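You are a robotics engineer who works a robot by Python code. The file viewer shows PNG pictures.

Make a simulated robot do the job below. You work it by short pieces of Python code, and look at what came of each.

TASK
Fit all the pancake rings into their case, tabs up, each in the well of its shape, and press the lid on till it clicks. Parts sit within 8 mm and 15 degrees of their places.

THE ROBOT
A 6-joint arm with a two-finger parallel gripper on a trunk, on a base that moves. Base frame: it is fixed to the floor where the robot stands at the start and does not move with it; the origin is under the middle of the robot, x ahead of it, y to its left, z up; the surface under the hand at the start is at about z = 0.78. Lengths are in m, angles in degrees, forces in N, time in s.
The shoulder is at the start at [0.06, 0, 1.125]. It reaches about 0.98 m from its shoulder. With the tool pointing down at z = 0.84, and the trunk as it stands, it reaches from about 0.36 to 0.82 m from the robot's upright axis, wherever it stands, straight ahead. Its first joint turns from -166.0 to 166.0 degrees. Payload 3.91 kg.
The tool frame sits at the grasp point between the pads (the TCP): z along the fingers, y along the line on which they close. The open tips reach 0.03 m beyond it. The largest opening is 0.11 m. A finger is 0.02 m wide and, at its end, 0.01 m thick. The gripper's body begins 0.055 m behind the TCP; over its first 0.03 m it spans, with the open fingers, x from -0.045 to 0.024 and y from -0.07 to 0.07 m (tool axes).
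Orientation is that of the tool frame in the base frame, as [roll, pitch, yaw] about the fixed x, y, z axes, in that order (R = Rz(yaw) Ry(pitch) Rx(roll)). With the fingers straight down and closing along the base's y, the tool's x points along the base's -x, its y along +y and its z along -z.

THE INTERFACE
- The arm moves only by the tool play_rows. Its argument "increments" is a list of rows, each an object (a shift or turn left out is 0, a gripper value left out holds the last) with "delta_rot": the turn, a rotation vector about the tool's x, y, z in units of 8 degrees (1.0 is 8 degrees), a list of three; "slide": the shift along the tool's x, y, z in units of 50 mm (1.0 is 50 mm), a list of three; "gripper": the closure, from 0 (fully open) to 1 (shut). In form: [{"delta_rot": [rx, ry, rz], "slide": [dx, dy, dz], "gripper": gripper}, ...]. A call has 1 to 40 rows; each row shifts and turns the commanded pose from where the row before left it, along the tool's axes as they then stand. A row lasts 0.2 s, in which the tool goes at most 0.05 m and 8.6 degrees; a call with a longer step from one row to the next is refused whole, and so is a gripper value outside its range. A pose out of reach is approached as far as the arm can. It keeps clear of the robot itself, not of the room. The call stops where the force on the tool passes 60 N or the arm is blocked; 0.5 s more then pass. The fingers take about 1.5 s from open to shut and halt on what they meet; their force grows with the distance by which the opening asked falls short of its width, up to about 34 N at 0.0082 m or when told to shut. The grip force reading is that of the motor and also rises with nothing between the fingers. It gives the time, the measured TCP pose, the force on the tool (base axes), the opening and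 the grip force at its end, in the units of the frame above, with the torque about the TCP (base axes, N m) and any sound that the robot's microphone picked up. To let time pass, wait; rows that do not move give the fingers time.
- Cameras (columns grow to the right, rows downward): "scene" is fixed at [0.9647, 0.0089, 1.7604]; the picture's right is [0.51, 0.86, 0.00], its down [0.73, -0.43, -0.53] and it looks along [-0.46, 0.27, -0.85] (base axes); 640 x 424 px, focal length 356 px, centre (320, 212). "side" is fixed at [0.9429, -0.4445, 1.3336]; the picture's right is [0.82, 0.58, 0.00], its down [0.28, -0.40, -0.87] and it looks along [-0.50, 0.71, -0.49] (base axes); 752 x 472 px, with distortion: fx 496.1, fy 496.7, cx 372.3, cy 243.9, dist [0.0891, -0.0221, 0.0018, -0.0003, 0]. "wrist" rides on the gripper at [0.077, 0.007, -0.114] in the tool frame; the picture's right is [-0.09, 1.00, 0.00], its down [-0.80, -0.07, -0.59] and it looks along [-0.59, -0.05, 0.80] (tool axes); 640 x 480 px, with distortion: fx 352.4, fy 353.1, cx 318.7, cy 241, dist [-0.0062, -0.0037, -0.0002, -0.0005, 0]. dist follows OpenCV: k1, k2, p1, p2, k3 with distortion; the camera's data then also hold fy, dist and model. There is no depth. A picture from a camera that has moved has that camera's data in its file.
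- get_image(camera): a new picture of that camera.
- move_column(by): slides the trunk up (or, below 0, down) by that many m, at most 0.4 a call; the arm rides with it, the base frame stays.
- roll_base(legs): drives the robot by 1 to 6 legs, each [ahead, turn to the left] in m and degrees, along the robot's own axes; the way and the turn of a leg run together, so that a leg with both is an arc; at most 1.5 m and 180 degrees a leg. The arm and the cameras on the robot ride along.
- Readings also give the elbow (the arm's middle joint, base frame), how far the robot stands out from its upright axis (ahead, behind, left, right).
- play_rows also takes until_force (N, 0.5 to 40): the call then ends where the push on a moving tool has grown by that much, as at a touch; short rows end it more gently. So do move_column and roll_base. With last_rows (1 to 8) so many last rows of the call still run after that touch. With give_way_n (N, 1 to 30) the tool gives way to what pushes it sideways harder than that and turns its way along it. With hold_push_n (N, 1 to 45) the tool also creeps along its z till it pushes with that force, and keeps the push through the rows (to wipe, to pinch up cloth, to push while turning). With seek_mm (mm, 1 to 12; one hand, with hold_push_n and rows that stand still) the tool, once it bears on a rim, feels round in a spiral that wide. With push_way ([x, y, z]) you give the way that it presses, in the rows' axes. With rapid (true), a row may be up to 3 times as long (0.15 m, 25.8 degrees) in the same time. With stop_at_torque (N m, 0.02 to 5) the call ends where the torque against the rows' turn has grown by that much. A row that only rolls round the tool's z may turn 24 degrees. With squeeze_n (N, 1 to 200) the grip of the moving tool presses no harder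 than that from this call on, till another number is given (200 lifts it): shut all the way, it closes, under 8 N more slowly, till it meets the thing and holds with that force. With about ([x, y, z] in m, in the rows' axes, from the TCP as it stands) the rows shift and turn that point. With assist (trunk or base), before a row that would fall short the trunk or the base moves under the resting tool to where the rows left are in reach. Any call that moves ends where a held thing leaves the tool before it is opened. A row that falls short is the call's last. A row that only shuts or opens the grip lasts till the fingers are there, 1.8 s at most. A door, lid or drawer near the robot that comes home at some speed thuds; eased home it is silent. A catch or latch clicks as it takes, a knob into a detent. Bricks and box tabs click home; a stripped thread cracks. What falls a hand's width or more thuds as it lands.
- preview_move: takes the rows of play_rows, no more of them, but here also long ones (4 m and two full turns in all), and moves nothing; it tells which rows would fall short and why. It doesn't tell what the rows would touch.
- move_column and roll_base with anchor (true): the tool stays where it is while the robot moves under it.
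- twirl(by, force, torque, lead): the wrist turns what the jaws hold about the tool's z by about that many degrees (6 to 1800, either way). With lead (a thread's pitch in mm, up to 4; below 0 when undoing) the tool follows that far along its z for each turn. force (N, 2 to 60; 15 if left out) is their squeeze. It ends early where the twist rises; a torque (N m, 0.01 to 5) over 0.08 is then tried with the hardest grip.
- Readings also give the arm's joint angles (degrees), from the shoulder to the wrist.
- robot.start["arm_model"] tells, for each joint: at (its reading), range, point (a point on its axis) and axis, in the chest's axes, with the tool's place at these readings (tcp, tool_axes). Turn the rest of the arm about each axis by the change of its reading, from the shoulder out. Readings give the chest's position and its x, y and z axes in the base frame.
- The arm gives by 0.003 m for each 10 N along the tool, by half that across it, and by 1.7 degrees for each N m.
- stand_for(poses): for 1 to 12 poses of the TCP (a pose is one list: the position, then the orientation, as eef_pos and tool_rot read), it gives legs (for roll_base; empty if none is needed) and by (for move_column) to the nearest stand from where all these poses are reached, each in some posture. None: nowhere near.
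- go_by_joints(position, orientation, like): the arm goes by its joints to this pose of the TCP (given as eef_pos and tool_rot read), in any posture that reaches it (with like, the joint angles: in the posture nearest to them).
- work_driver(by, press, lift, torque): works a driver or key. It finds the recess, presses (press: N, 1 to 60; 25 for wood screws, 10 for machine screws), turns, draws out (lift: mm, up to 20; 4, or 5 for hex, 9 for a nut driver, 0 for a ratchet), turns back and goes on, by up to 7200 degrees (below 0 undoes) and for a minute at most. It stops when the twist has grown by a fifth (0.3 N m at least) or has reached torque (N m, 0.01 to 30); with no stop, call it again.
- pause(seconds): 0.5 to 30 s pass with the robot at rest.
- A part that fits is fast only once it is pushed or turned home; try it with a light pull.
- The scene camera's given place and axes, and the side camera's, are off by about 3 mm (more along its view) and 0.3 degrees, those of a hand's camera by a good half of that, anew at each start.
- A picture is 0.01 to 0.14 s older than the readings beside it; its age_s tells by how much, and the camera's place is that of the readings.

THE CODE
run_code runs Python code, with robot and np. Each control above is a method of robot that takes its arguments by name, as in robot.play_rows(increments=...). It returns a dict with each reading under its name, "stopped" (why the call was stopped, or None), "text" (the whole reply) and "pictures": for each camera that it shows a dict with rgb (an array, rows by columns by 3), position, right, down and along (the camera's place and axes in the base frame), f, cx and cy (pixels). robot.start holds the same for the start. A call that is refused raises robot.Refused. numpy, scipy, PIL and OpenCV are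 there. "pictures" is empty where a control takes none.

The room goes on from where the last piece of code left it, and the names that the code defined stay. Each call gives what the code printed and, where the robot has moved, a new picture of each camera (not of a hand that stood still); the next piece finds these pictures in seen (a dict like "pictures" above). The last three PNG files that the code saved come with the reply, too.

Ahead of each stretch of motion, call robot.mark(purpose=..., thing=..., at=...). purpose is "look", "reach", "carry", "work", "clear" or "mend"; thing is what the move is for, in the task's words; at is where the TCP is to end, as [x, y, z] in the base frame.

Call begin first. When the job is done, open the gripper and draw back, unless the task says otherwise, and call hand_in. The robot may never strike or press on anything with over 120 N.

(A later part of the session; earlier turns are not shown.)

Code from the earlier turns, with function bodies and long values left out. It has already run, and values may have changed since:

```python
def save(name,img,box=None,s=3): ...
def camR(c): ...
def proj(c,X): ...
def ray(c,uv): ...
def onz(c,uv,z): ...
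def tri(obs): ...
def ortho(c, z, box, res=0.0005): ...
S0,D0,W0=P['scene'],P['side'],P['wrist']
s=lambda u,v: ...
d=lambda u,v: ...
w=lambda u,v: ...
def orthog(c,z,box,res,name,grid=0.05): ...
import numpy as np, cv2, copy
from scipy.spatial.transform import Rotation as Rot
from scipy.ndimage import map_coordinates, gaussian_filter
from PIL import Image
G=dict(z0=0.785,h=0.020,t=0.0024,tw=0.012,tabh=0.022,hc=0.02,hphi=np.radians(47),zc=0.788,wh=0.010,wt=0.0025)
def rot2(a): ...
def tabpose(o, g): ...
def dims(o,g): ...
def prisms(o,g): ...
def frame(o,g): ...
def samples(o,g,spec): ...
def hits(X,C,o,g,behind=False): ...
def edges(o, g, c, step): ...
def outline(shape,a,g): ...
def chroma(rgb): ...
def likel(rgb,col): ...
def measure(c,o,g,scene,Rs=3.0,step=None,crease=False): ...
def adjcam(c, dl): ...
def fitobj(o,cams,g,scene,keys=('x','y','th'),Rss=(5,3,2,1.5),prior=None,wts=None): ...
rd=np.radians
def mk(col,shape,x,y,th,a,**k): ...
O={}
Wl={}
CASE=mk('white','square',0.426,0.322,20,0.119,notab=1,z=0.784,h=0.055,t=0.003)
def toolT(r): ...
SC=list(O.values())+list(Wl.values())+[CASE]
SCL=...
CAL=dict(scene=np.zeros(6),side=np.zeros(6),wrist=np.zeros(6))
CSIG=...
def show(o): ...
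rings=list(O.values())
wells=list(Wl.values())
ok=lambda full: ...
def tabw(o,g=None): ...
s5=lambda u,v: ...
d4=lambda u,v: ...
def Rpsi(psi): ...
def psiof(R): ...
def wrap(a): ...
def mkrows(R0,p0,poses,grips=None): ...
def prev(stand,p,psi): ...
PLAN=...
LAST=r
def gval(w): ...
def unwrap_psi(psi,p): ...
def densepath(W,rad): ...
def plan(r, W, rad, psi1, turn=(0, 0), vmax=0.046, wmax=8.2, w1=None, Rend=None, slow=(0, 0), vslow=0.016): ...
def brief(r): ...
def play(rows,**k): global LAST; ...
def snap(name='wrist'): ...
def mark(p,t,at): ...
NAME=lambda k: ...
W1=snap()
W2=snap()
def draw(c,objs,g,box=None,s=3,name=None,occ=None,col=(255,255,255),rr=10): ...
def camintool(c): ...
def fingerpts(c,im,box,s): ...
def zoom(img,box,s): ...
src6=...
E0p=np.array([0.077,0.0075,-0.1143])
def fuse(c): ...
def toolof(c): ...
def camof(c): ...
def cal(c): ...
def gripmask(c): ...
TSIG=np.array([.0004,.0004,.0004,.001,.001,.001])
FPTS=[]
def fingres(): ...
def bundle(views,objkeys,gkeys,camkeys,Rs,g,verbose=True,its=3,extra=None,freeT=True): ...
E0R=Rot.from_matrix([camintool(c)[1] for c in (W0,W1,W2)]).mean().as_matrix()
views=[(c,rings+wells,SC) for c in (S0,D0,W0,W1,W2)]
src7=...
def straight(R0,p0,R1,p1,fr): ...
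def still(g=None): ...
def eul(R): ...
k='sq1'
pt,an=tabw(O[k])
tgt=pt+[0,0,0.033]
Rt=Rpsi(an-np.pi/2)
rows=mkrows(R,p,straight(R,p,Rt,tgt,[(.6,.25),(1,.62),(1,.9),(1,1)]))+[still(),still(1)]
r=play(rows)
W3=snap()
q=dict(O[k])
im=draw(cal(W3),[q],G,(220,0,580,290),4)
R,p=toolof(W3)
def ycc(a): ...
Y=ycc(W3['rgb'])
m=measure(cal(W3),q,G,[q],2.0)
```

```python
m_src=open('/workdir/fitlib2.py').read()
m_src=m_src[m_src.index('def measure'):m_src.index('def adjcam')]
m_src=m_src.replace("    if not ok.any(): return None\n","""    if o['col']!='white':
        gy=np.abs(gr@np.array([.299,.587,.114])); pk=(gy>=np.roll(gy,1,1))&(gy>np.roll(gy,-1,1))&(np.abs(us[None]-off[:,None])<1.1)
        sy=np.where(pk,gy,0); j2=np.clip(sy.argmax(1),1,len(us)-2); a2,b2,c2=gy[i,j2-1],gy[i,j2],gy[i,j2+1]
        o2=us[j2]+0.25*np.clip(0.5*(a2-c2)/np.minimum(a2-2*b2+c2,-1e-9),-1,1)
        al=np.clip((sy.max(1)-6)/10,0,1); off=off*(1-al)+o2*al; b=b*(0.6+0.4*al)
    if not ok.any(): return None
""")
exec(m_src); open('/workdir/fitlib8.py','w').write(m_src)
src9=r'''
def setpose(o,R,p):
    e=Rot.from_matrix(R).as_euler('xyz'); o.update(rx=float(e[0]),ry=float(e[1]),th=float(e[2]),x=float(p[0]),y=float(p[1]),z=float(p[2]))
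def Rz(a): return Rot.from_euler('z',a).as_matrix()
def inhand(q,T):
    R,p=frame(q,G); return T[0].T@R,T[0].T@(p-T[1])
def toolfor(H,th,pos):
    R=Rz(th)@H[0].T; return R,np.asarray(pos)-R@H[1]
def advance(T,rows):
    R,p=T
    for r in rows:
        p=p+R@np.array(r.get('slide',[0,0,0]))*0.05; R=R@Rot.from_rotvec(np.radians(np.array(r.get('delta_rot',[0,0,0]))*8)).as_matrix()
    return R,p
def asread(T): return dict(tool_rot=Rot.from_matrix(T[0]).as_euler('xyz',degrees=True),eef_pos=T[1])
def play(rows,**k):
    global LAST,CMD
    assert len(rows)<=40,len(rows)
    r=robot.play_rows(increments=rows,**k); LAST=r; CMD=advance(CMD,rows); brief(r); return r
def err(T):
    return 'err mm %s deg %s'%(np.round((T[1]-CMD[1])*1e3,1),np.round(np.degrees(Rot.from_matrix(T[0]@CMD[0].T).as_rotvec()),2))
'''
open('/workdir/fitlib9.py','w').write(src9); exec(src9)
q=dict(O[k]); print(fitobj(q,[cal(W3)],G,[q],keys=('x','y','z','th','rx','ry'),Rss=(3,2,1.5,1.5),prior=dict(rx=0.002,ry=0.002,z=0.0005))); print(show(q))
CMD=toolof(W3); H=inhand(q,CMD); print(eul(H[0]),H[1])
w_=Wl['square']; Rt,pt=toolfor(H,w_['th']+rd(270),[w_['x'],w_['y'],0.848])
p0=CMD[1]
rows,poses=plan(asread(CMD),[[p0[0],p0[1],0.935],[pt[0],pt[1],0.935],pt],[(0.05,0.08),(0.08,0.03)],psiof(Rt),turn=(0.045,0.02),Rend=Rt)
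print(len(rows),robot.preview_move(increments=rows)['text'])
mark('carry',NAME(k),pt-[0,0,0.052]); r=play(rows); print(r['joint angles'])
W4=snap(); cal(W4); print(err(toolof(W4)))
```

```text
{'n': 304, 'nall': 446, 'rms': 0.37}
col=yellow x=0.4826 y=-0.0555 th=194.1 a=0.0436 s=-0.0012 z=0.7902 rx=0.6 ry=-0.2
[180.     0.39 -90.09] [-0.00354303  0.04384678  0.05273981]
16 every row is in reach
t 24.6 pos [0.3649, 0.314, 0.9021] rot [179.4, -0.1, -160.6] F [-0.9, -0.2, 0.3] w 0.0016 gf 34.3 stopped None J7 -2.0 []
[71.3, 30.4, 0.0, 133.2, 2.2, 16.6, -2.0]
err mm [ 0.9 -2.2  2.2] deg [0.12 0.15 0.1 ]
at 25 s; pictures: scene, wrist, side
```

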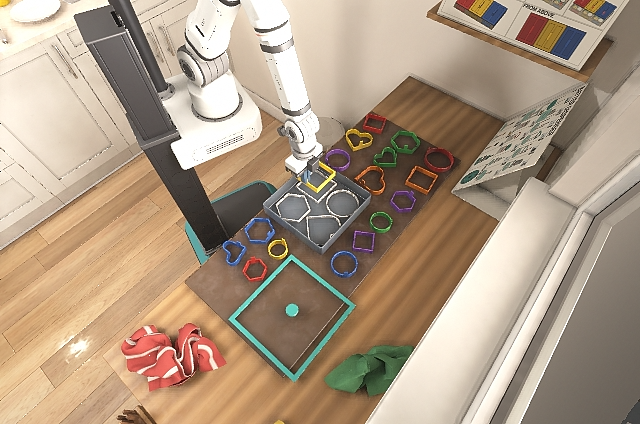

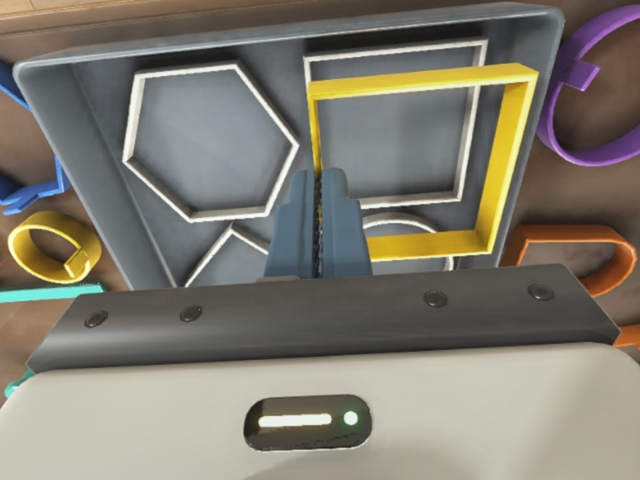

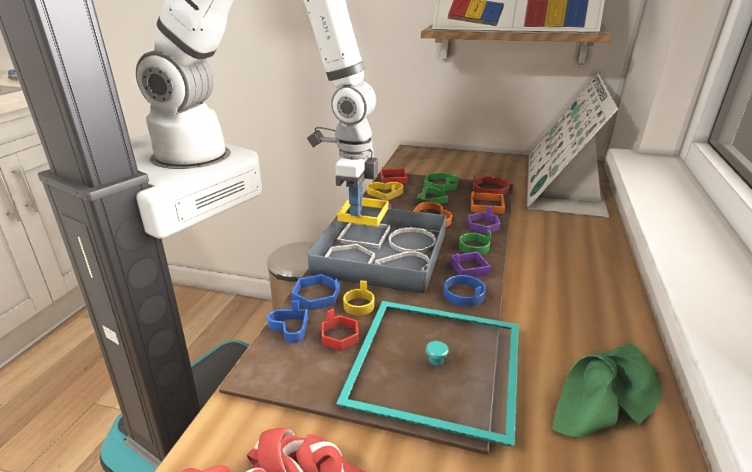

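```python
r=robot.pause(seconds=0.5); LAST=r; brief(r); print(r['joint angles'])
W5=snap(); cal(W5); print(err(toolof(W5)))
sq1m=dict(O['sq1'])
held=O['sq1']; T=toolof(W5); setpose(held,T[0]@H[0],T[1]+T[0]@H[1])
q3=q
others=[o for o in rings if o is not held]
SCa=others+wells+[CASE,sq1m]; SCb=others+wells+[CASE,held]
views=[(c,others+wells+[sq1m],SCa) for c in (S0,D0,W0,W1,W2)]+[(W5,others+wells+[held],SCb)]
okk=[e for e in ok(1) if e[0] is not held]+[(sq1m,['x','y','th','a']),(held,['x','y','z','th','rx','ry'])]
for Rs in(5,3,2,1.5,1.5): bundle(views,okk,['z0','zc','h','wh','tabh','hc','t','wt','pad'],['scene','side','wrist'],Rs,G); held['a']=sq1m['a']
print(np.round(fingres(),1))
print(show(G)); print({k:np.round(v,4) for k,v in CAL.items()})
for c in (W0,W1,W2,W5): print(np.round(c['dT'],4))
for k_,o in {**Wl,'held':held,'m':sq1m}.items(): print(k_,show(o))
print(err(toolof(W5)),eul(toolof(W5)[0]))
draw(cal(W5),SCb,G,(100,0,640,290),3,'a.png');
```

```text
t 25.1 pos [0.3648, 0.3137, 0.9024] rot [179.4, -0.1, -160.7] F [-0.2, -0.2, 0.3] w 0.0016 gf 33.8 stopped None J7 -2.0 []
[71.3, 30.4, 0.0, 133.2, 2.2, 16.6, -2.0]
err mm [ 0.8 -2.6  2.5] deg [0.13 0.15 0.03]
5 {'scene': (1773, 0.17), 'side': (1685, 0.17), 'wrist': (6057, 0.32)}
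3 {'scene': (1769, 0.16), 'side': (1702, 0.16), 'wrist': (6113, 0.26)}
2 {'scene': (1760, 0.15), 'side': (1687, 0.13), 'wrist': (5854, 0.2)}
1.5 {'scene': (1744, 0.14), 'side': (1652, 0.12), 'wrist': (5554, 0.16)}
1.5 {'scene': (1746, 0.14), 'side': (1653, 0.12), 'wrist': (5626, 0.14)}
[ 0.  -0.2  0.2  0.3  0.2 -0.8 -0.2  1.2 -0.4 -0.5 -0.1 -0.1]
z0=0.7916 h=0.0189 t=0.0030 tw=0.0118 tabh=0.0183 hc=0.0224 hphi=45.0 zc=0.7971 wh=0.0098 wt=0.0028 he=214.0 pad=0.0007
{'scene': array([ 0.0014, -0.0004,  0.0024, -0.0001,  0.0028,  0.0026]), 'side': array([-0.0006, -0.0006, -0.0009, -0.0022,  0.0013,  0.0019]), 'wrist': array([-0.0012,  0.0004,  0.0004,  0.0002, -0.0022, -0.0003])}
[-0.0002  0.0002 -0.0007 -0.0002  0.0007  0.    ]
[ 0.0005 -0.0004  0.0004  0.0001 -0.0009  0.    ]
[ 0.     -0.0001  0.0003  0.0001 -0.0001 -0.0003]
[-0.0003  0.0003 -0.     -0.0003  0.0002  0.0002]
square col=white x=0.3532 y=0.3573 th=19.3 a=0.0475
hex col=white x=0.3907 y=0.2502 th=19.4 a=0.0475
circle col=white x=0.4584 y=0.3941 th=0.0 a=0.0505
heart col=white x=0.5137 y=0.2931 th=199.6 a=0.0343
held col=yellow x=0.3531 y=0.3558 th=-70.7 a=0.0434 s=-0.0012 rx=-0.6 ry=0.8 z=0.8513
m col=yellow x=0.4826 y=-0.0549 th=194.2 a=0.0434 s=-0.0012
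err mm [ 0.5 -2.3  2.4] deg [0.11 0.16 0.05] [ 179.45   -0.11 -160.65]
at 25 s; pictures: scene, wrist, side, a.png
```

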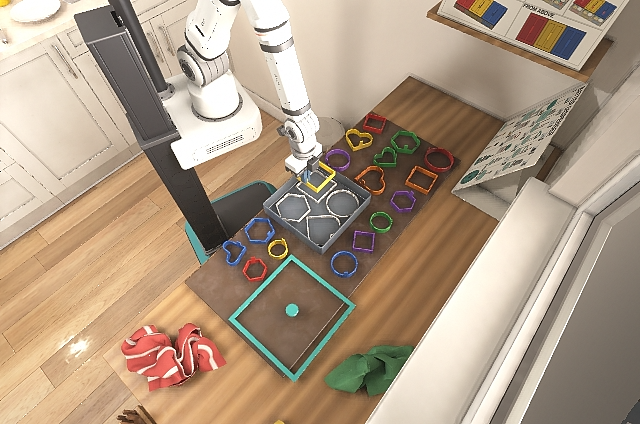

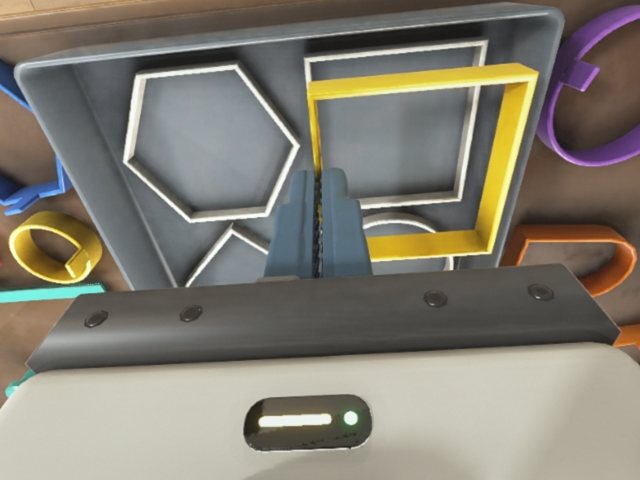

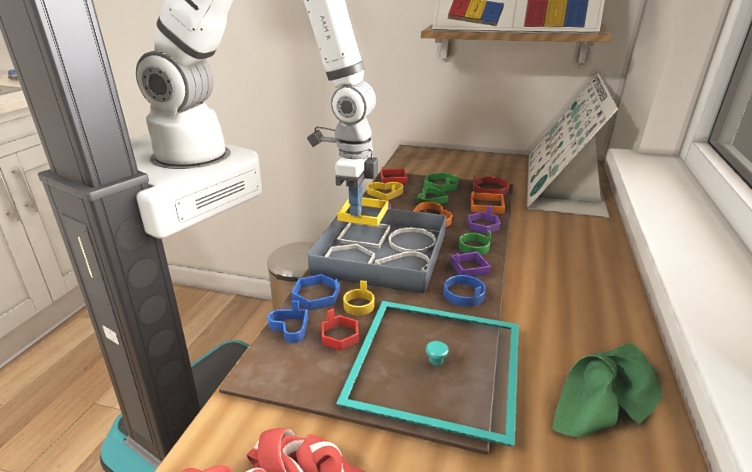

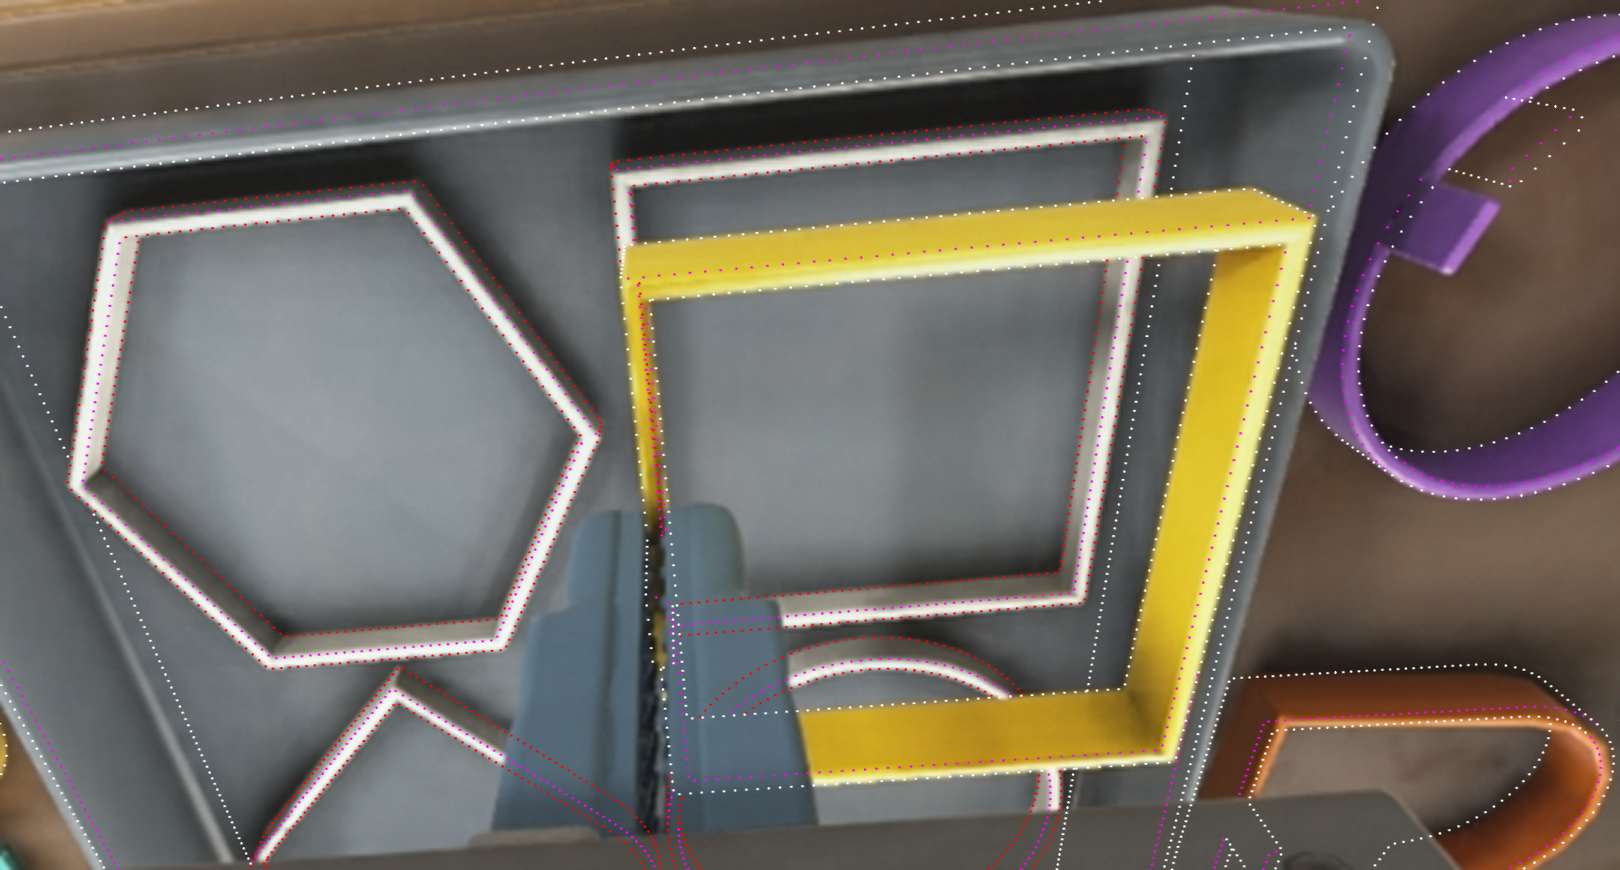

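```python
T=toolof(W5); H=inhand(held,T); w_=Wl['square']
Rt,pt=toolfor(H,w_['th']+rd(270),[w_['x'],w_['y'],0.811]); print(eul(Rt),pt)
CMD=T
rows=mkrows(*T,straight(*T,Rt,pt,[(.6,.22),(1,.58),(1,.87),(1,1)]))
r=play(rows); print(r['joint angles'])
W6=snap(); cal(W6); T=toolof(W6); setpose(held,T[0]@H[0],T[1]+T[0]@H[1])
for Rs in(4,2,1.5): bundle([(W6,wells+[held],SCb)],[(held,['x','y','z','th','rx','ry'])],[],[],Rs,G)
T=toolof(W6); print(err(T),np.round(W6['dT'],4)); print(show(held)); print(show(w_))
H2=inhand(held,T); print(eul(H[0]),H[1],eul(H2[0]),H2[1])
draw(cal(W6),SCb,G,(250,20,600,290),4,'a.png');
```

```text
[-179.73    0.46 -160.6 ] [0.36401239 0.31561099 0.86317755]
t 26.4 pos [0.3634, 0.3169, 0.8636] rot [180.0, 0.4, -160.7] F [0.3, -1.1, -0.8] w 0.0016 gf 34.4 stopped None J7 0.7 []
[70.6, 36.5, 0.0, 132.9, 0.2, 10.2, 0.7]
4 {'wrist': (1206, 0.18)}
2 {'wrist': (1165, 0.15)}
1.5 {'wrist': (1150, 0.15)}
err mm [-0.5  0.5  0.4] deg [ 0.13  0.07 -0.09] [ 0.0006 -0.0007  0.0002 -0.0008 -0.0004  0.0004]
col=yellow x=0.3528 y=0.3581 th=-70.7 a=0.0434 s=-0.0012 rx=0.0 ry=0.5 z=0.8112
col=white x=0.3532 y=0.3573 th=19.3 a=0.0475
[179.54  -0.27 -89.93] [-0.00320909  0.04313266  0.05200275] [179.61  -0.66 -89.99] [-0.00333018  0.04325727  0.05225268]
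at 26 s; pictures: scene, wrist, side, a.png
```

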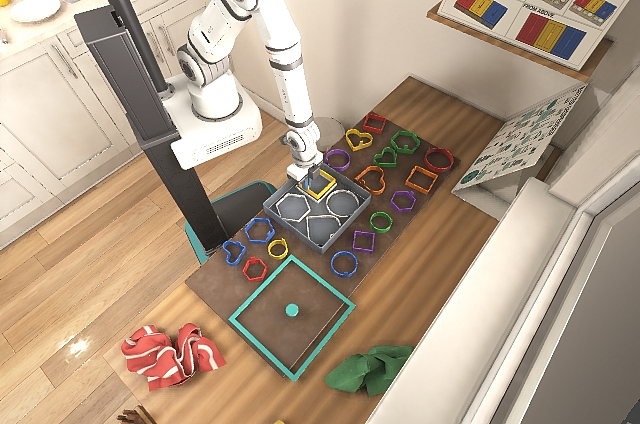

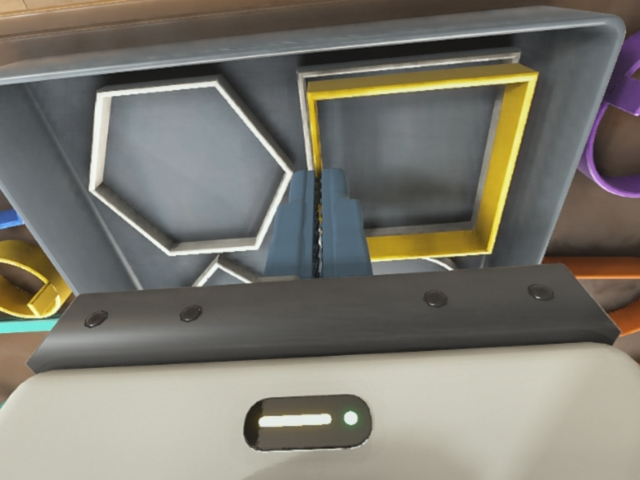

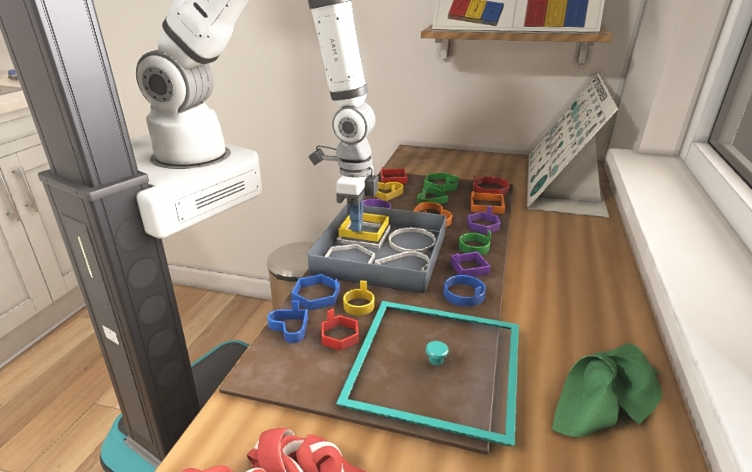

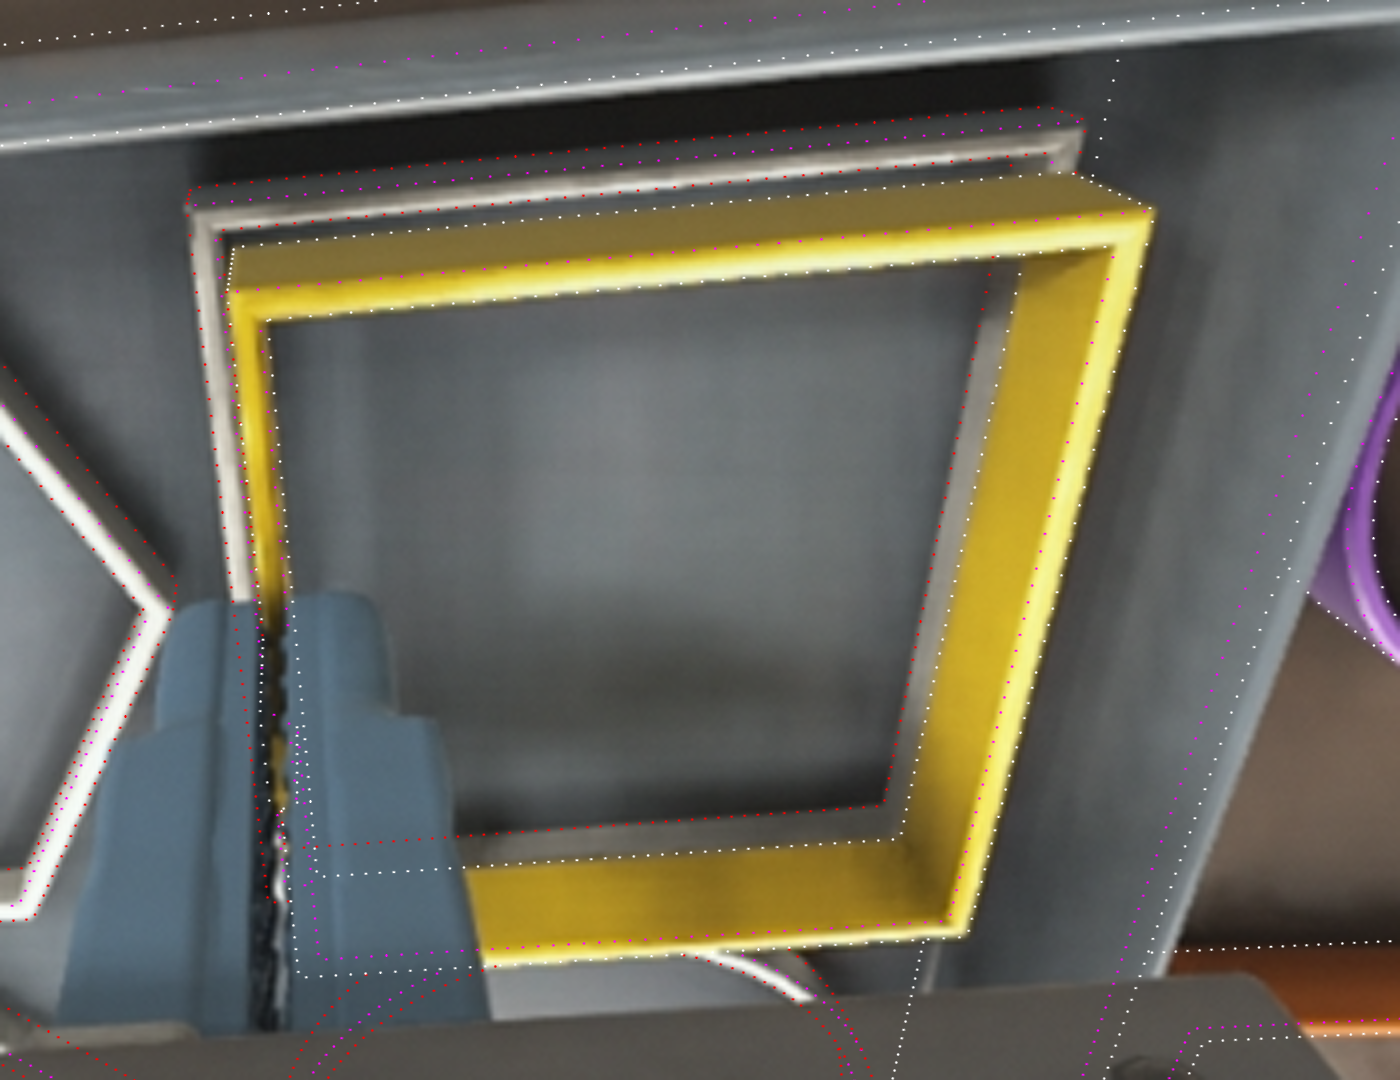

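```python
T=toolof(W6); CMD=T
d=np.array([w_['x']-held['x'],w_['y']-held['y'],0])*0.8
zs=[0.002,0.006,0.010,0.013,0.0145,0.0155]
poses=[(T[0],T[1]+d-[0,0,z]) for z in zs]
r=play(mkrows(*T,poses),until_force=2.5); print(r['text'])
W7=snap(); cal(W7); T=toolof(W7); setpose(held,T[0]@H[0],T[1]+T[0]@H[1])
for Rs in(4,2,1.5): bundle([(W7,wells+[held],SCb)],[(held,['x','y','z','th','rx','ry'])],[],[],Rs,G)
T=toolof(W7); print(err(T),np.round(W7['dT'],4)); print(show(held)); print(show(w_))
H2=inhand(held,T); print(eul(H2[0]),H2[1])
draw(cal(W7),SCb,G,(250,20,600,290),4,'a.png');
```

```text
t 28.1 pos [0.364, 0.3174, 0.8484] rot [179.9, 0.4, -160.7] F [0.6, -0.4, 0.7] w 0.0016 gf 33.7 stopped stopped in row 6: the force on the tool changed by as much as was asked; the commanded pose now lies on the row's line, as far along as the tool got J7 0.5 []
t: 28.1
eef_pos: [0.364, 0.3174, 0.8484]
tool_rot: [179.9, 0.4, -160.7]
ft_force: [0.6, -0.4, 0.7]
ft_torque: [0.01, -0.03, 0.0]
width: 0.0016
grip_force: 33.7
joint angles: [70.6, 38.8, 0.0, 132.2, 0.3, 8.5, 0.5]
elbow: [0.2731, 0.2849, 1.4127]
joints allow a turn about the tool's z of: [170.0, -170.0]
trunk travel left (down, up): [-0.55, 0.06]
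robot x, y, heading: [0.0151, 0.1288, 90.6]
stands out: [0.26, 0.26, 0.265, 0.406]
chest position: [0.0111, 0.1265, 1.1238]
chest axes: [[-0.0137, 0.9999, 0.0], [-0.9999, -0.0137, 0.0], [0.0, 0.0, 1.0]]
stopped in row 6: the force on the tool changed by as much as was asked; the commanded pose now lies on the row's line, as far along as the tool got
4 {'wrist': (916, 0.54)}
2 {'wrist': (975, 0.17)}
1.5 {'wrist': (934, 0.16)}
err mm [1.3 1.  1.5] deg [0.08 0.03 0.01] [ 0.0014 -0.0005  0.0011 -0.0007 -0.0005  0.0001]
col=yellow x=0.3544 y=0.3586 th=-70.7 a=0.0434 s=-0.0012 rx=0.2 ry=0.6 z=0.7972
col=white x=0.3532 y=0.3573 th=19.3 a=0.0475
[179.73  -0.68 -90.01] [-0.00340592  0.04326301  0.05235354]
at 28 s; pictures: scene, wrist, side, a.png
```

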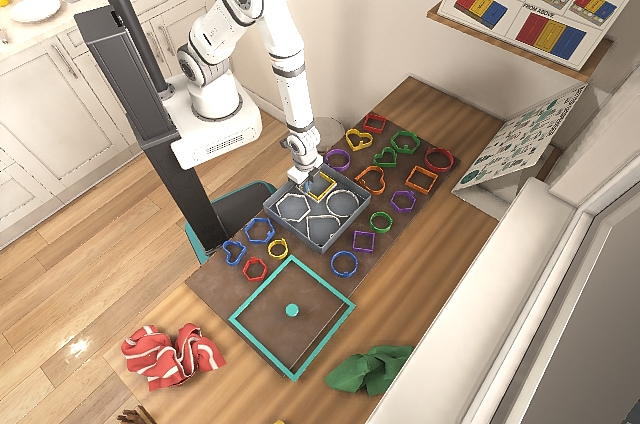

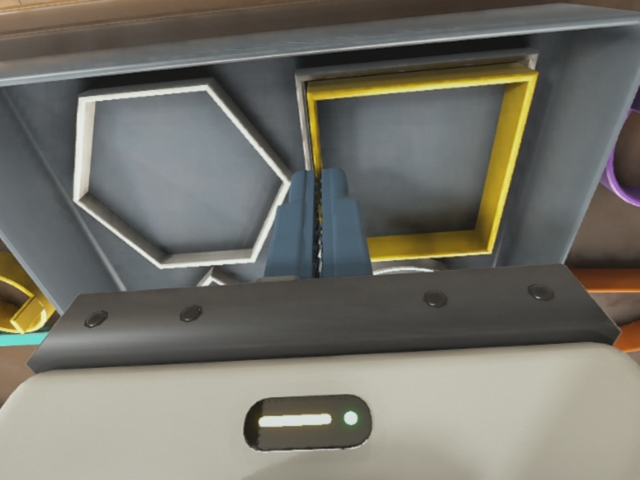

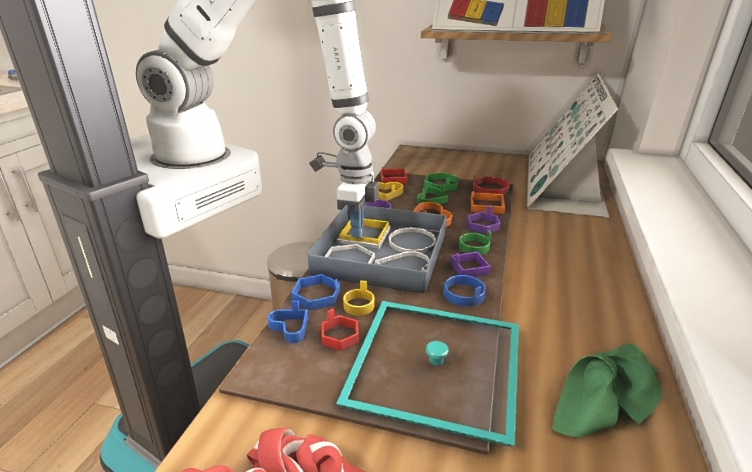

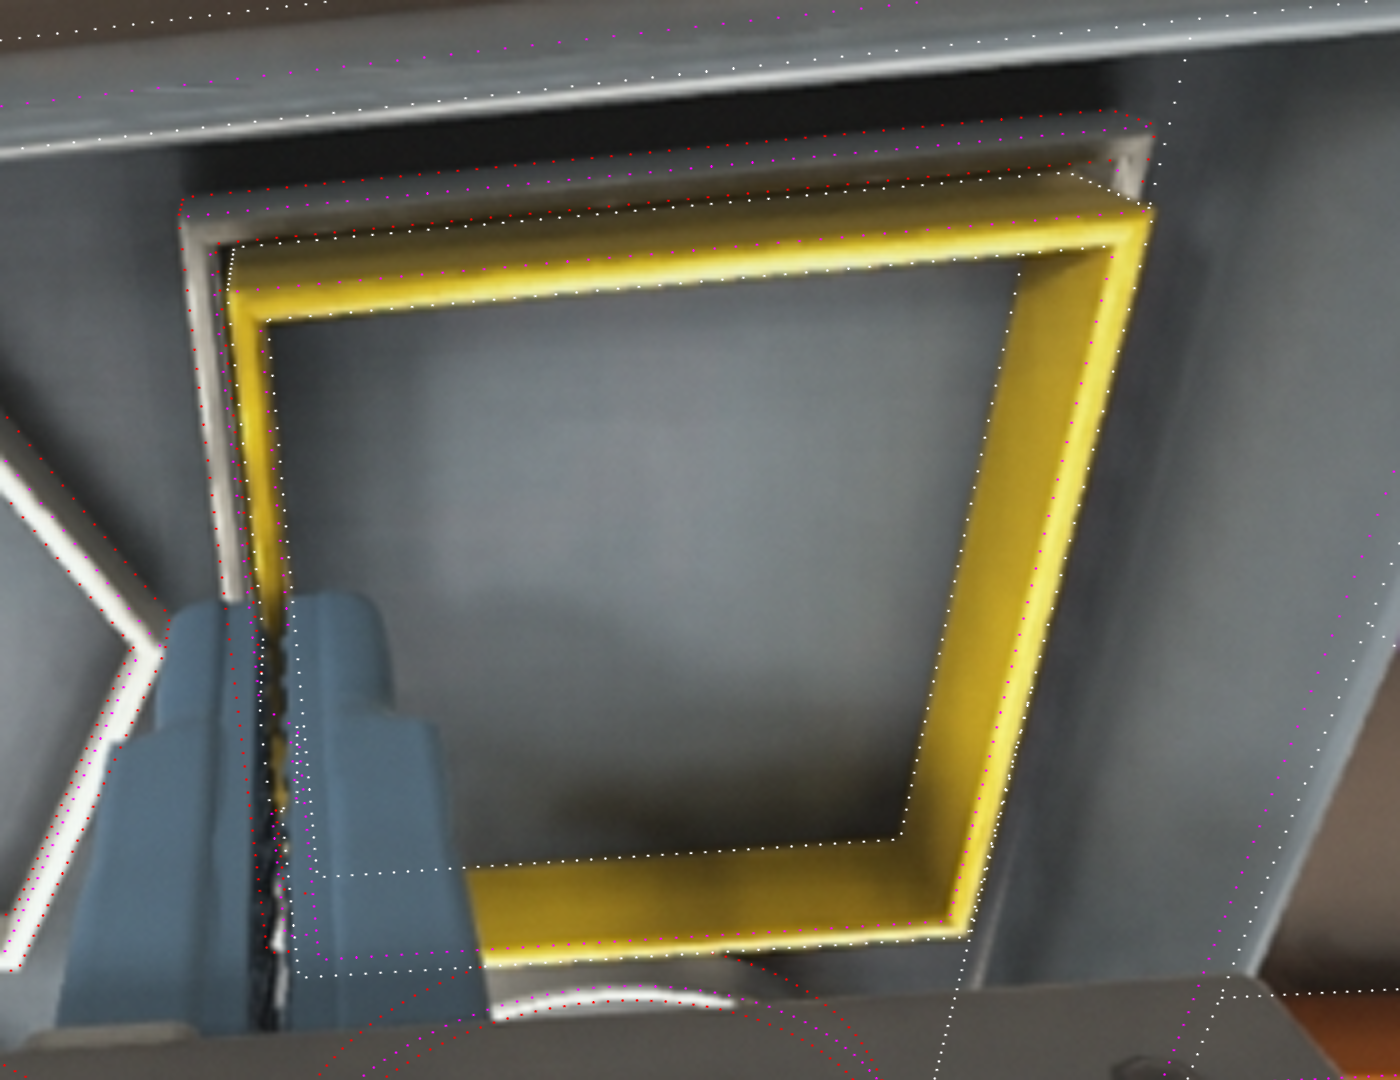

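```python
held.update(rx=0.,ry=0.,incase=1); held.pop('z')
SC=rings+wells+[CASE]
O['ci2']['th']=rd(-86)
print(fitobj(O['ci2'],[cal(c) for c in (W5,W6,S0,D0)],G,SC,Rss=(6,4,2,1.5)),show(O['ci2']))
O['he1'].update(a=0.0303)
print(fitobj(O['he1'],[cal(c) for c in (W5,W1,W0,S0,D0)],G,SC,Rss=(10,8,6,4,2,1.5)),show(O['he1']))
for k_ in O:
    if O[k_]['shape'] in('square','hex'): O[k_]['s']=0.
draw(cal(W5),SC,G,(440,0,640,300),4,'b.png')
src10=r'''
LOG=[]
def sgnpsi(k):
    # angle from the tab's normal to the tool's x
    return np.radians(round(np.degrees(wrap(np.radians(PLAN[k][0])-tabw(O[k])[1]))/90)*90)
def picktarget(k,dz=0.033):
    pt,an=tabw(O[k]); R=Rpsi(an+sgnpsi(k))
    return R,pt+[0,0,dz]-R[:,0]*XOFF.get(k,0.)
XOFF={}
def reach(k,release=None,wopen=0.015,prevname=None):
    global CMD
    Rt,pt=picktarget(k); hv=np.array([pt[0],pt[1],0.876]); p0=CMD[1]
    rows,poses=plan(asread(CMD),[[p0[0],p0[1],0.905],[hv[0],hv[1],0.905],hv],[(0.028,0.06),(0.07,0.022)],psiof(Rt),turn=(0.03,0.012),w1=wopen,Rend=Rt,slow=(0.012,0.012))
    t=robot.preview_move(increments=rows)['text']; assert t=='every row is in reach',t
    if release:
        mark('clear',prevname,[p0[0],p0[1],0.905]); play([still(gval(release))])
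    mark('reach',NAME(k),pt); play(rows)
    c=snap(); cal(c); print(err(toolof(c))); LOG.append(('reach',k,c,copy.deepcopy(CMD))); return c
def near(c,rad=0.2):
    R,p=toolof(c); return [o for o in rings+wells if np.hypot(o['x']-p[0],o['y']-p[1])<rad]
def lookpick(k,c,name='a.png',Rss=(6,4,2.5,1.5,1.5),keys=('x','y','th')):
    o=O[k]; b=dict(o); nb=[q for q in near(c,0.16) if not q.get('well')]
    for Rs in Rss: bundle([(c,nb,SC)],[(q,list(keys) if q is o else (['x','y'] if q['shape']=='circle' else ['x','y','th'])) for q in nb],[],[],Rs,G,verbose=Rs==1.5)
    print(k,show(o),'moved',np.round([(o['x']-b['x'])*1e3,(o['y']-b['y'])*1e3,np.degrees(o['th']-b['th'])],1),'dT',np.round(c['dT'],4))
    R,p=toolof(c); print('tab in tool',np.round((tabw(o)[0]-p)@R*1e3,1),'yaw err',round(np.degrees(wrap(psiof(picktarget(k)[0])-psiof(R))),1))
    if name: draw(cal(c),SC,G,(80,0,580,290),2.5,name)
'''
open('/workdir/fitlib10.py','w').write(src10); exec(src10)
CMD=(toolof(W7)[0],toolof(W7)[1])
c=reach('sq2',release=0.009,prevname=NAME('sq1')); lookpick('sq2',c)
```

```text
{'n': 311, 'nall': 371, 'rms': 0.37} col=purple x=0.2967 y=0.4769 th=-87.0 a=0.0414
{'n': 387, 'nall': 431, 'rms': 0.62} col=orange x=0.4326 y=0.5365 th=-117.5 a=0.0303 side=1 s=0.0322
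t 28.9 pos [0.3641, 0.3174, 0.8482] rot [179.9, 0.4, -160.7] F [0.6, -0.3, -0.9] w 0.0091 gf 0.1 stopped None J7 0.5 []
t 32.5 pos [0.475, 0.6585, 0.8721] rot [-179.9, -0.1, -63.6] F [0.2, 0.1, -0.2] w 0.0151 gf 0.1 stopped None J7 -70.8 []
err mm [-2.6  1.7 -2.7] deg [ 0.07 -0.19  0.16]
1.5 {'wrist': (980, 0.2)}
1.5 {'wrist': (981, 0.21)}
sq2 col=orange x=0.5133 y=0.6761 th=206.2 a=0.0386 s=0.0000 moved [ 0.8  1.8 -0.1] dT [ 0.      0.      0.0015 -0.0002  0.      0.    ]
tab in tool [ 1.4 -2.8 64.4] yaw err -0.2
at 33 s; pictures: scene, wrist, side, b.png, a.png
```

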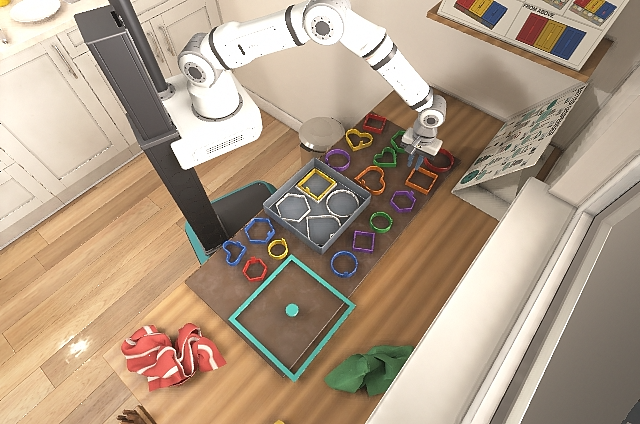

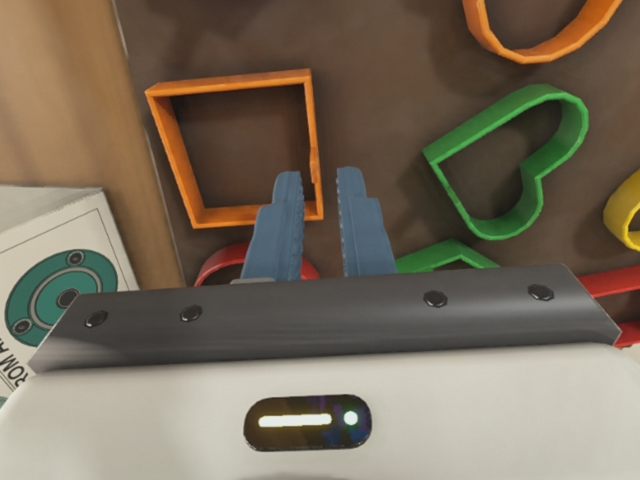

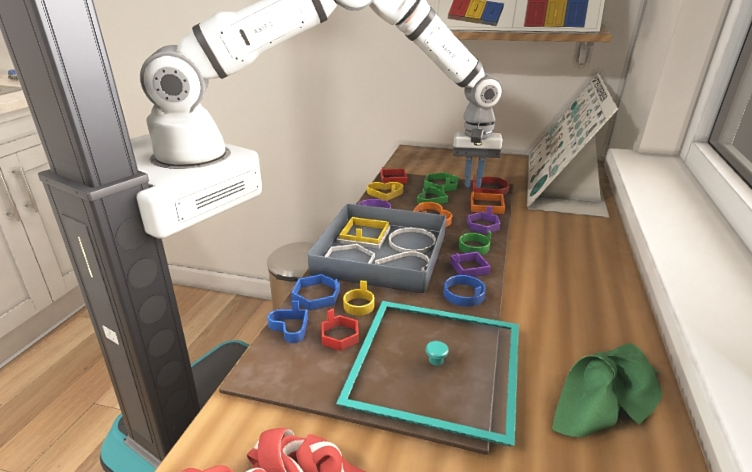

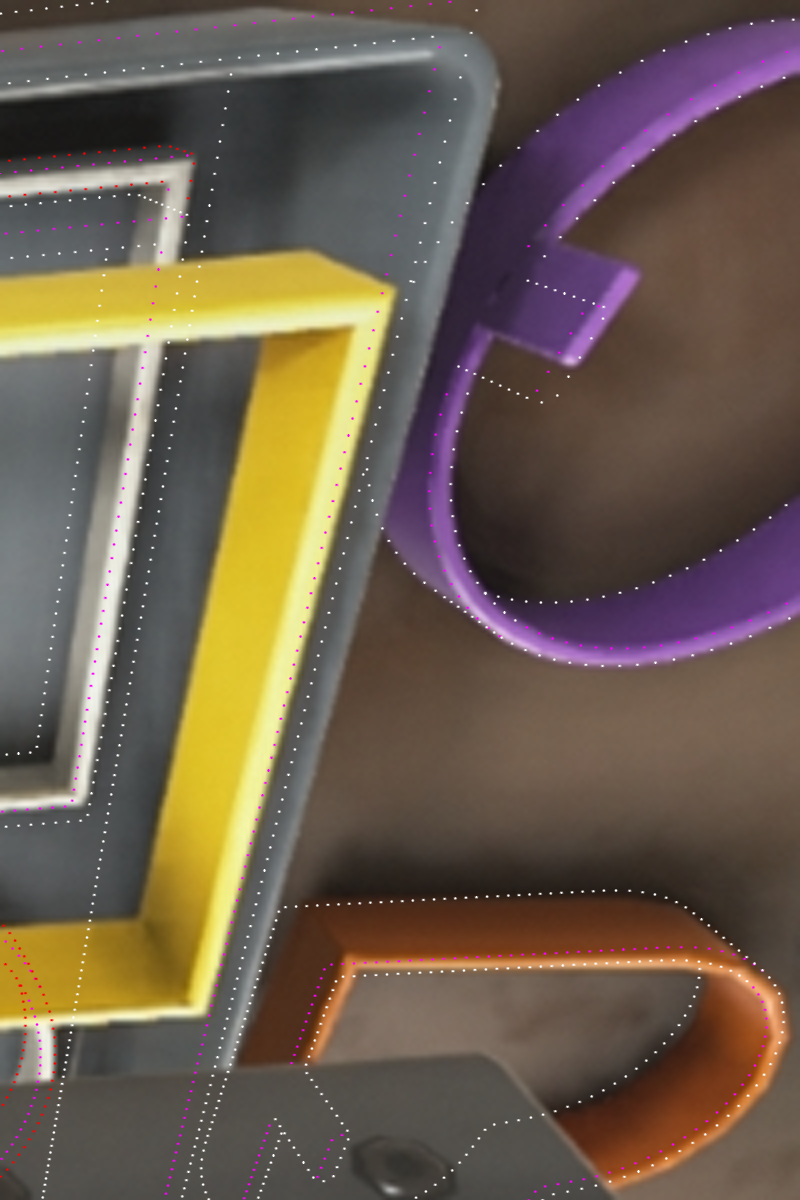

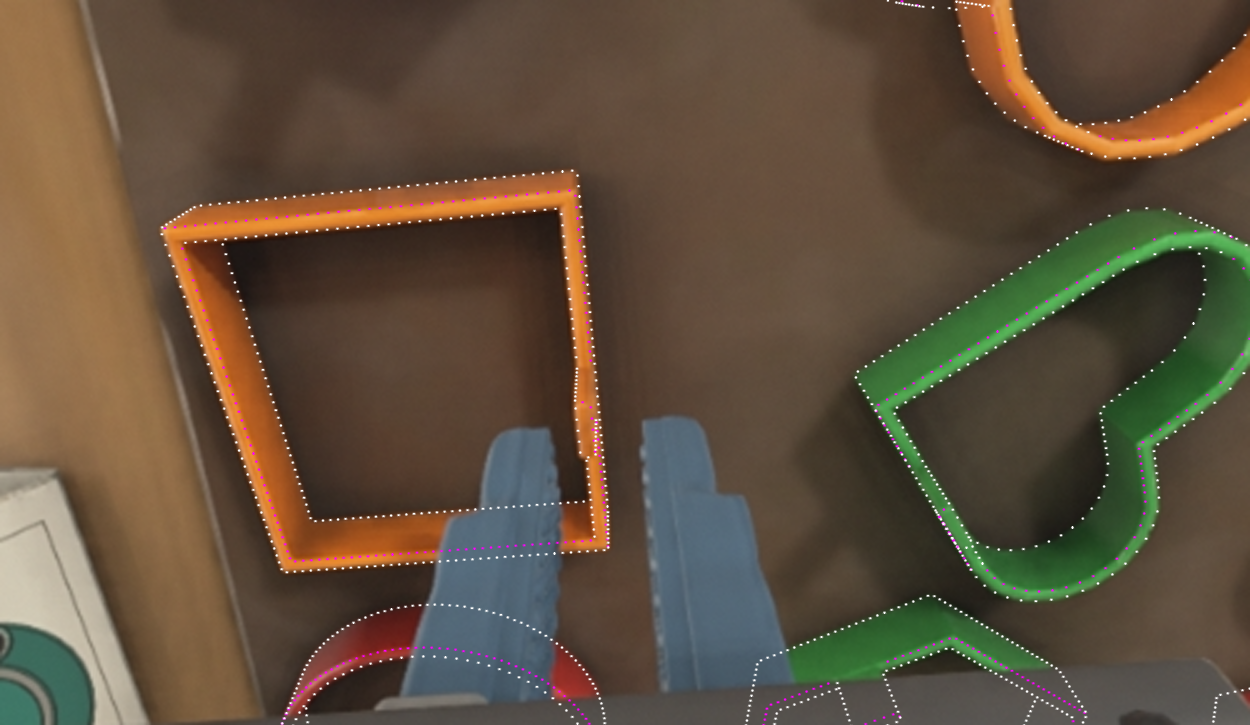

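```python
O['ci1'].update(x=0.4737,y=0.7846); O['hx1'].update(x=0.3477,y=0.7347,th=rd(-40.3)); O['sq3'].update(x=0.2142,y=0.6937,th=rd(218.6))
O['he2'].update(x=0.2462,y=0.6016,th=rd(-53.1)); O['hx3'].update(x=0.5503,y=0.5677,th=rd(93.1)); O['ci4'].update(x=0.5774,y=0.4604)
O['he1'].update(x=0.4326,y=0.5365,th=rd(-117.5)); O['ci2']['th']=rd(-95)
for k_,a_ in dict(sq1=.0435,sq2=.0385,sq3=.0335,sq4=.0285,hx1=.0435,hx2=.0385,hx3=.0335,hx4=.0285,ci1=.0464,ci2=.0414,ci3=.0364,ci4=.0314,ci5=.0264,he1=.0303,he2=.0253,he3=.0203,he4=.0153).items(): O[k_]['a']=a_
src11=r'''
def lookpick(k,c,name='a.png',Rss=(6,4,2.5,1.5,1.5),keys=('x','y','th')):
    o=O[k]; b=dict(o); nb=[o]
    for q in near(c,0.2):
        if q is o or q.get('well'): continue
        m=measure(cal(c),q,G,SC,4)
        if m is not None and len(m['w'])>170: nb.append(q)
    for Rs in Rss: bundle([(c,nb,SC)],[(q,list(keys) if q is o else (['x','y'] if q['shape']=='circle' else ['x','y','th'])) for q in nb],[],[],Rs,G,verbose=False)
    m=measure(cal(c),o,G,SC,2); print('fit n',len(m['w']),'/',m['nall'],'med',np.round(np.median(np.abs(m['off'])),2),'neighbours',len(nb)-1)
    print(k,show(o),'moved',np.round([(o['x']-b['x'])*1e3,(o['y']-b['y'])*1e3,np.degrees(o['th']-b['th'])],1),'dT',np.round(c['dT'],4))
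    R,p=toolof(c); print('tab in tool',np.round((tabw(o)[0]-p)@R*1e3,1),'yaw err',round(np.degrees(wrap(psiof(picktarget(k)[0])-psiof(R))),1),'tool',eul(R))
    if name: draw(cal(c),SC,G,(80,0,580,290),2.5,name)
def fitheld(k,c,H,refs,freerefs=(),Rss=(5,3,2,1.5,1.5)):
    o=O[k]; T=toolof(c); setpose(o,T[0]@H[0],T[1]+T[0]@H[1])
    for Rs in Rss:
        def pri():
            h=inhand(o,toolof(c)); return np.r_[Rot.from_matrix(h[0]@H[0].T).as_rotvec()[:2]/0.008,(h[1][2]-H[1][2])/0.0006]
        bundle([(c,list(refs)+[o],SC)],[(o,['x','y','z','rx','ry']+(['th'] if o['shape']!='circle' else []))]+[(q,['x','y']+(['th'] if q['shape']!='circle' else [])) for q in freerefs],[],[],Rs,G,verbose=False,extra=pri,its=2)
    return inhand(o,toolof(c))
def grasp(k,c):
    global CMD,H
    T=toolof(c); Rt,pt=picktarget(k); CMD=T
    r=play(mkrows(*T,straight(*T,Rt,pt,[(.6,.25),(1,.62),(1,.9),(1,1)]))+[still(),still(1)])
    assert 0.0008<r['width']<0.003 and r['stopped'] is None
    return afterclose(k)
def afterclose(k):
    global CMD,H
    c=snap(); cal(c); o=O[k]; b=dict(o)
    for Rs in (5,3,2,1.5): bundle([(c,[o],SC)],[(o,['x','y']+(['th'] if o['shape']!='circle' else []))],[],[],Rs,G,verbose=False)
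    T=toolof(c); print(err(T),'tab in tool',np.round((tabw(o)[0]-T[1])@T[0]*1e3,1),'tool',eul(T[0]),'dT',np.round(c['dT'],4))
    H=inhand(o,T); CMD=T; LOG.append(('grasp',k,c,dict(o))); return c
def outer(k):
    i=int(k[2]); return Wl[O[k]['shape']] if i==1 else O[k[:2]+str(i-1)]
def placeth(k):
    o=O[k]; w=Wl[o['shape']]; ref=outer(k)
    if o['shape']=='circle': return np.radians(PLAN[k][1])
    if o['shape']=='heart': return ref['th']
    s=np.pi/2 if o['shape']=='square' else np.pi/3
    return ref['th']+np.round((np.radians(PLAN[k][1])-ref['th'])/s)*s
def placexy(k):
    ref=outer(k); w=Wl[O[k]['shape']]; p=np.array([ref['x'],ref['y']]); d=np.array([w['x'],w['y']])-p
    return p+d*min(0.3,0.0003/(np.linalg.norm(d)+1e-9))
def carry(k,zh=0.847):
    Rt,pt=toolfor(H,placeth(k),[*placexy(k),zh]); p0=CMD[1]
    rows,poses=plan(asread(CMD),[[p0[0],p0[1],0.93],[pt[0],pt[1],0.93],pt],[(0.045,0.08),(0.08,0.022)],psiof(Rt),turn=(0.045,0.015),Rend=Rt,slow=(0.008,0.014))
    t=robot.preview_move(increments=rows)['text']; assert t=='every row is in reach',t
    mark('carry',NAME(k),pt-[0,0,zh-G['zc']]); r=play(rows); assert r['stopped'] is None
    c=snap(); cal(c); print(err(toolof(c))); LOG.append(('carry',k,c,copy.deepcopy(CMD))); return c
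def lookplace(k,c,name='b.png',Rss=(5,3,2,1.5,1.5)):
    global H
    o=O[k]; placed=[q for q in rings if q.get('incase')]; ref=outer(k); b=dict(ref)
    mine=[q for q in placed if q['shape']==o['shape']]
    H1=H; H=fitheld(k,c,H,wells+placed,[q for q in mine[-1:]],Rss)
    m=measure(cal(c),ref,G,SC,2); m2=measure(cal(c),o,G,SC,2)
    print('ref n',None if m is None else (len(m['w']),m['nall'],np.round(np.median(np.abs(m['off'])),2)),'moved',np.round([(ref['x']-b['x'])*1e3,(ref['y']-b['y'])*1e3,np.degrees(ref['th']-b['th'])],1),'| held n',len(m2['w']),m2['nall'],np.round(np.median(np.abs(m2['off'])),2),'slip',np.round((H[1]-H1[1])*1e3,1),np.round(np.degrees(Rot.from_matrix(H[0]@H1[0].T).as_rotvec()),1))
    w=Wl[o['shape']]
    print(k,show(o)); print('ring-ref mm',np.round([(o['x']-ref['x'])*1e3,(o['y']-ref['y'])*1e3],1),'ref-well',np.round([(ref['x']-w['x'])*1e3,(ref['y']-w['y'])*1e3],1),'dth',round(np.degrees(wrap(o['th']-placeth(k))),2),'dT',np.round(c['dT'],4),err(toolof(c)))
    if name:
        u=int(proj(cal(c),frame(o,G)[1])[0]); u=int(np.clip(u,200,440)); draw(cal(c),SC,G,(u-200,0,u+200,290),3.2,name)
'''
open('/workdir/fitlib11.py','w').write(src11); exec(src11)
lookpick('sq2',c,None)
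c=grasp('sq2',c); c=carry('sq2'); lookplace('sq2',c)
```

```text
fit n 449 / 450 med 0.2 neighbours 1
sq2 col=orange x=0.5133 y=0.6759 th=206.2 a=0.0385 s=0.0000 moved [ 0.  -0.2  0. ] dT [ 0.      0.      0.001  -0.0001 -0.0002  0.    ]
tab in tool [ 1.6 -2.9 63.9] yaw err -0.2 tool [-179.79   -0.03  -63.57]
t 34.4 pos [0.4792, 0.6573, 0.8422] rot [179.8, -0.3, -63.6] F [-0.5, -0.3, -0.6] w 0.0017 gf 34.0 stopped None J7 -70.8 []
err mm [-0.7 -0.2  0.6] deg [-0.38 -0.05  0.2 ] tab in tool [-0.3  0.3 33.6] tool [179.88  -0.37 -63.58] dT [ 0.      0.      0.0009  0.     -0.0003  0.    ]
t 37.5 pos [0.3187, 0.3438, 0.8972] rot [-180.0, 0.0, -70.7] F [0.1, -0.1, -0.8] w 0.0017 gf 33.3 stopped None J7 -81.9 []
err mm [ 0.1 -1.8 -1.1] deg [ 0.41 -0.08 -0.15]
ref n (320, 322, np.float64(0.15)) moved [-0.1  0.1  0. ] | held n 357 368 0.13 slip [-0.1 -0.1  0.5] [-0.2 -0.1 -0. ]
sq2 col=orange x=0.3549 y=0.3561 th=-160.8 a=0.0385 s=0.0000 rx=-0.4 ry=0.1 z=0.8469
ring-ref mm [ 0.6 -2.6] ref-well [1.1 1.4] dth -0.16 dT [ 0.0003 -0.0009  0.0014 -0.0004 -0.0014 -0.0003] err mm [ 0.5 -2.7  0.3] deg [ 0.39 -0.16 -0.17]
at 38 s; pictures: scene, wrist, side, b.png
```

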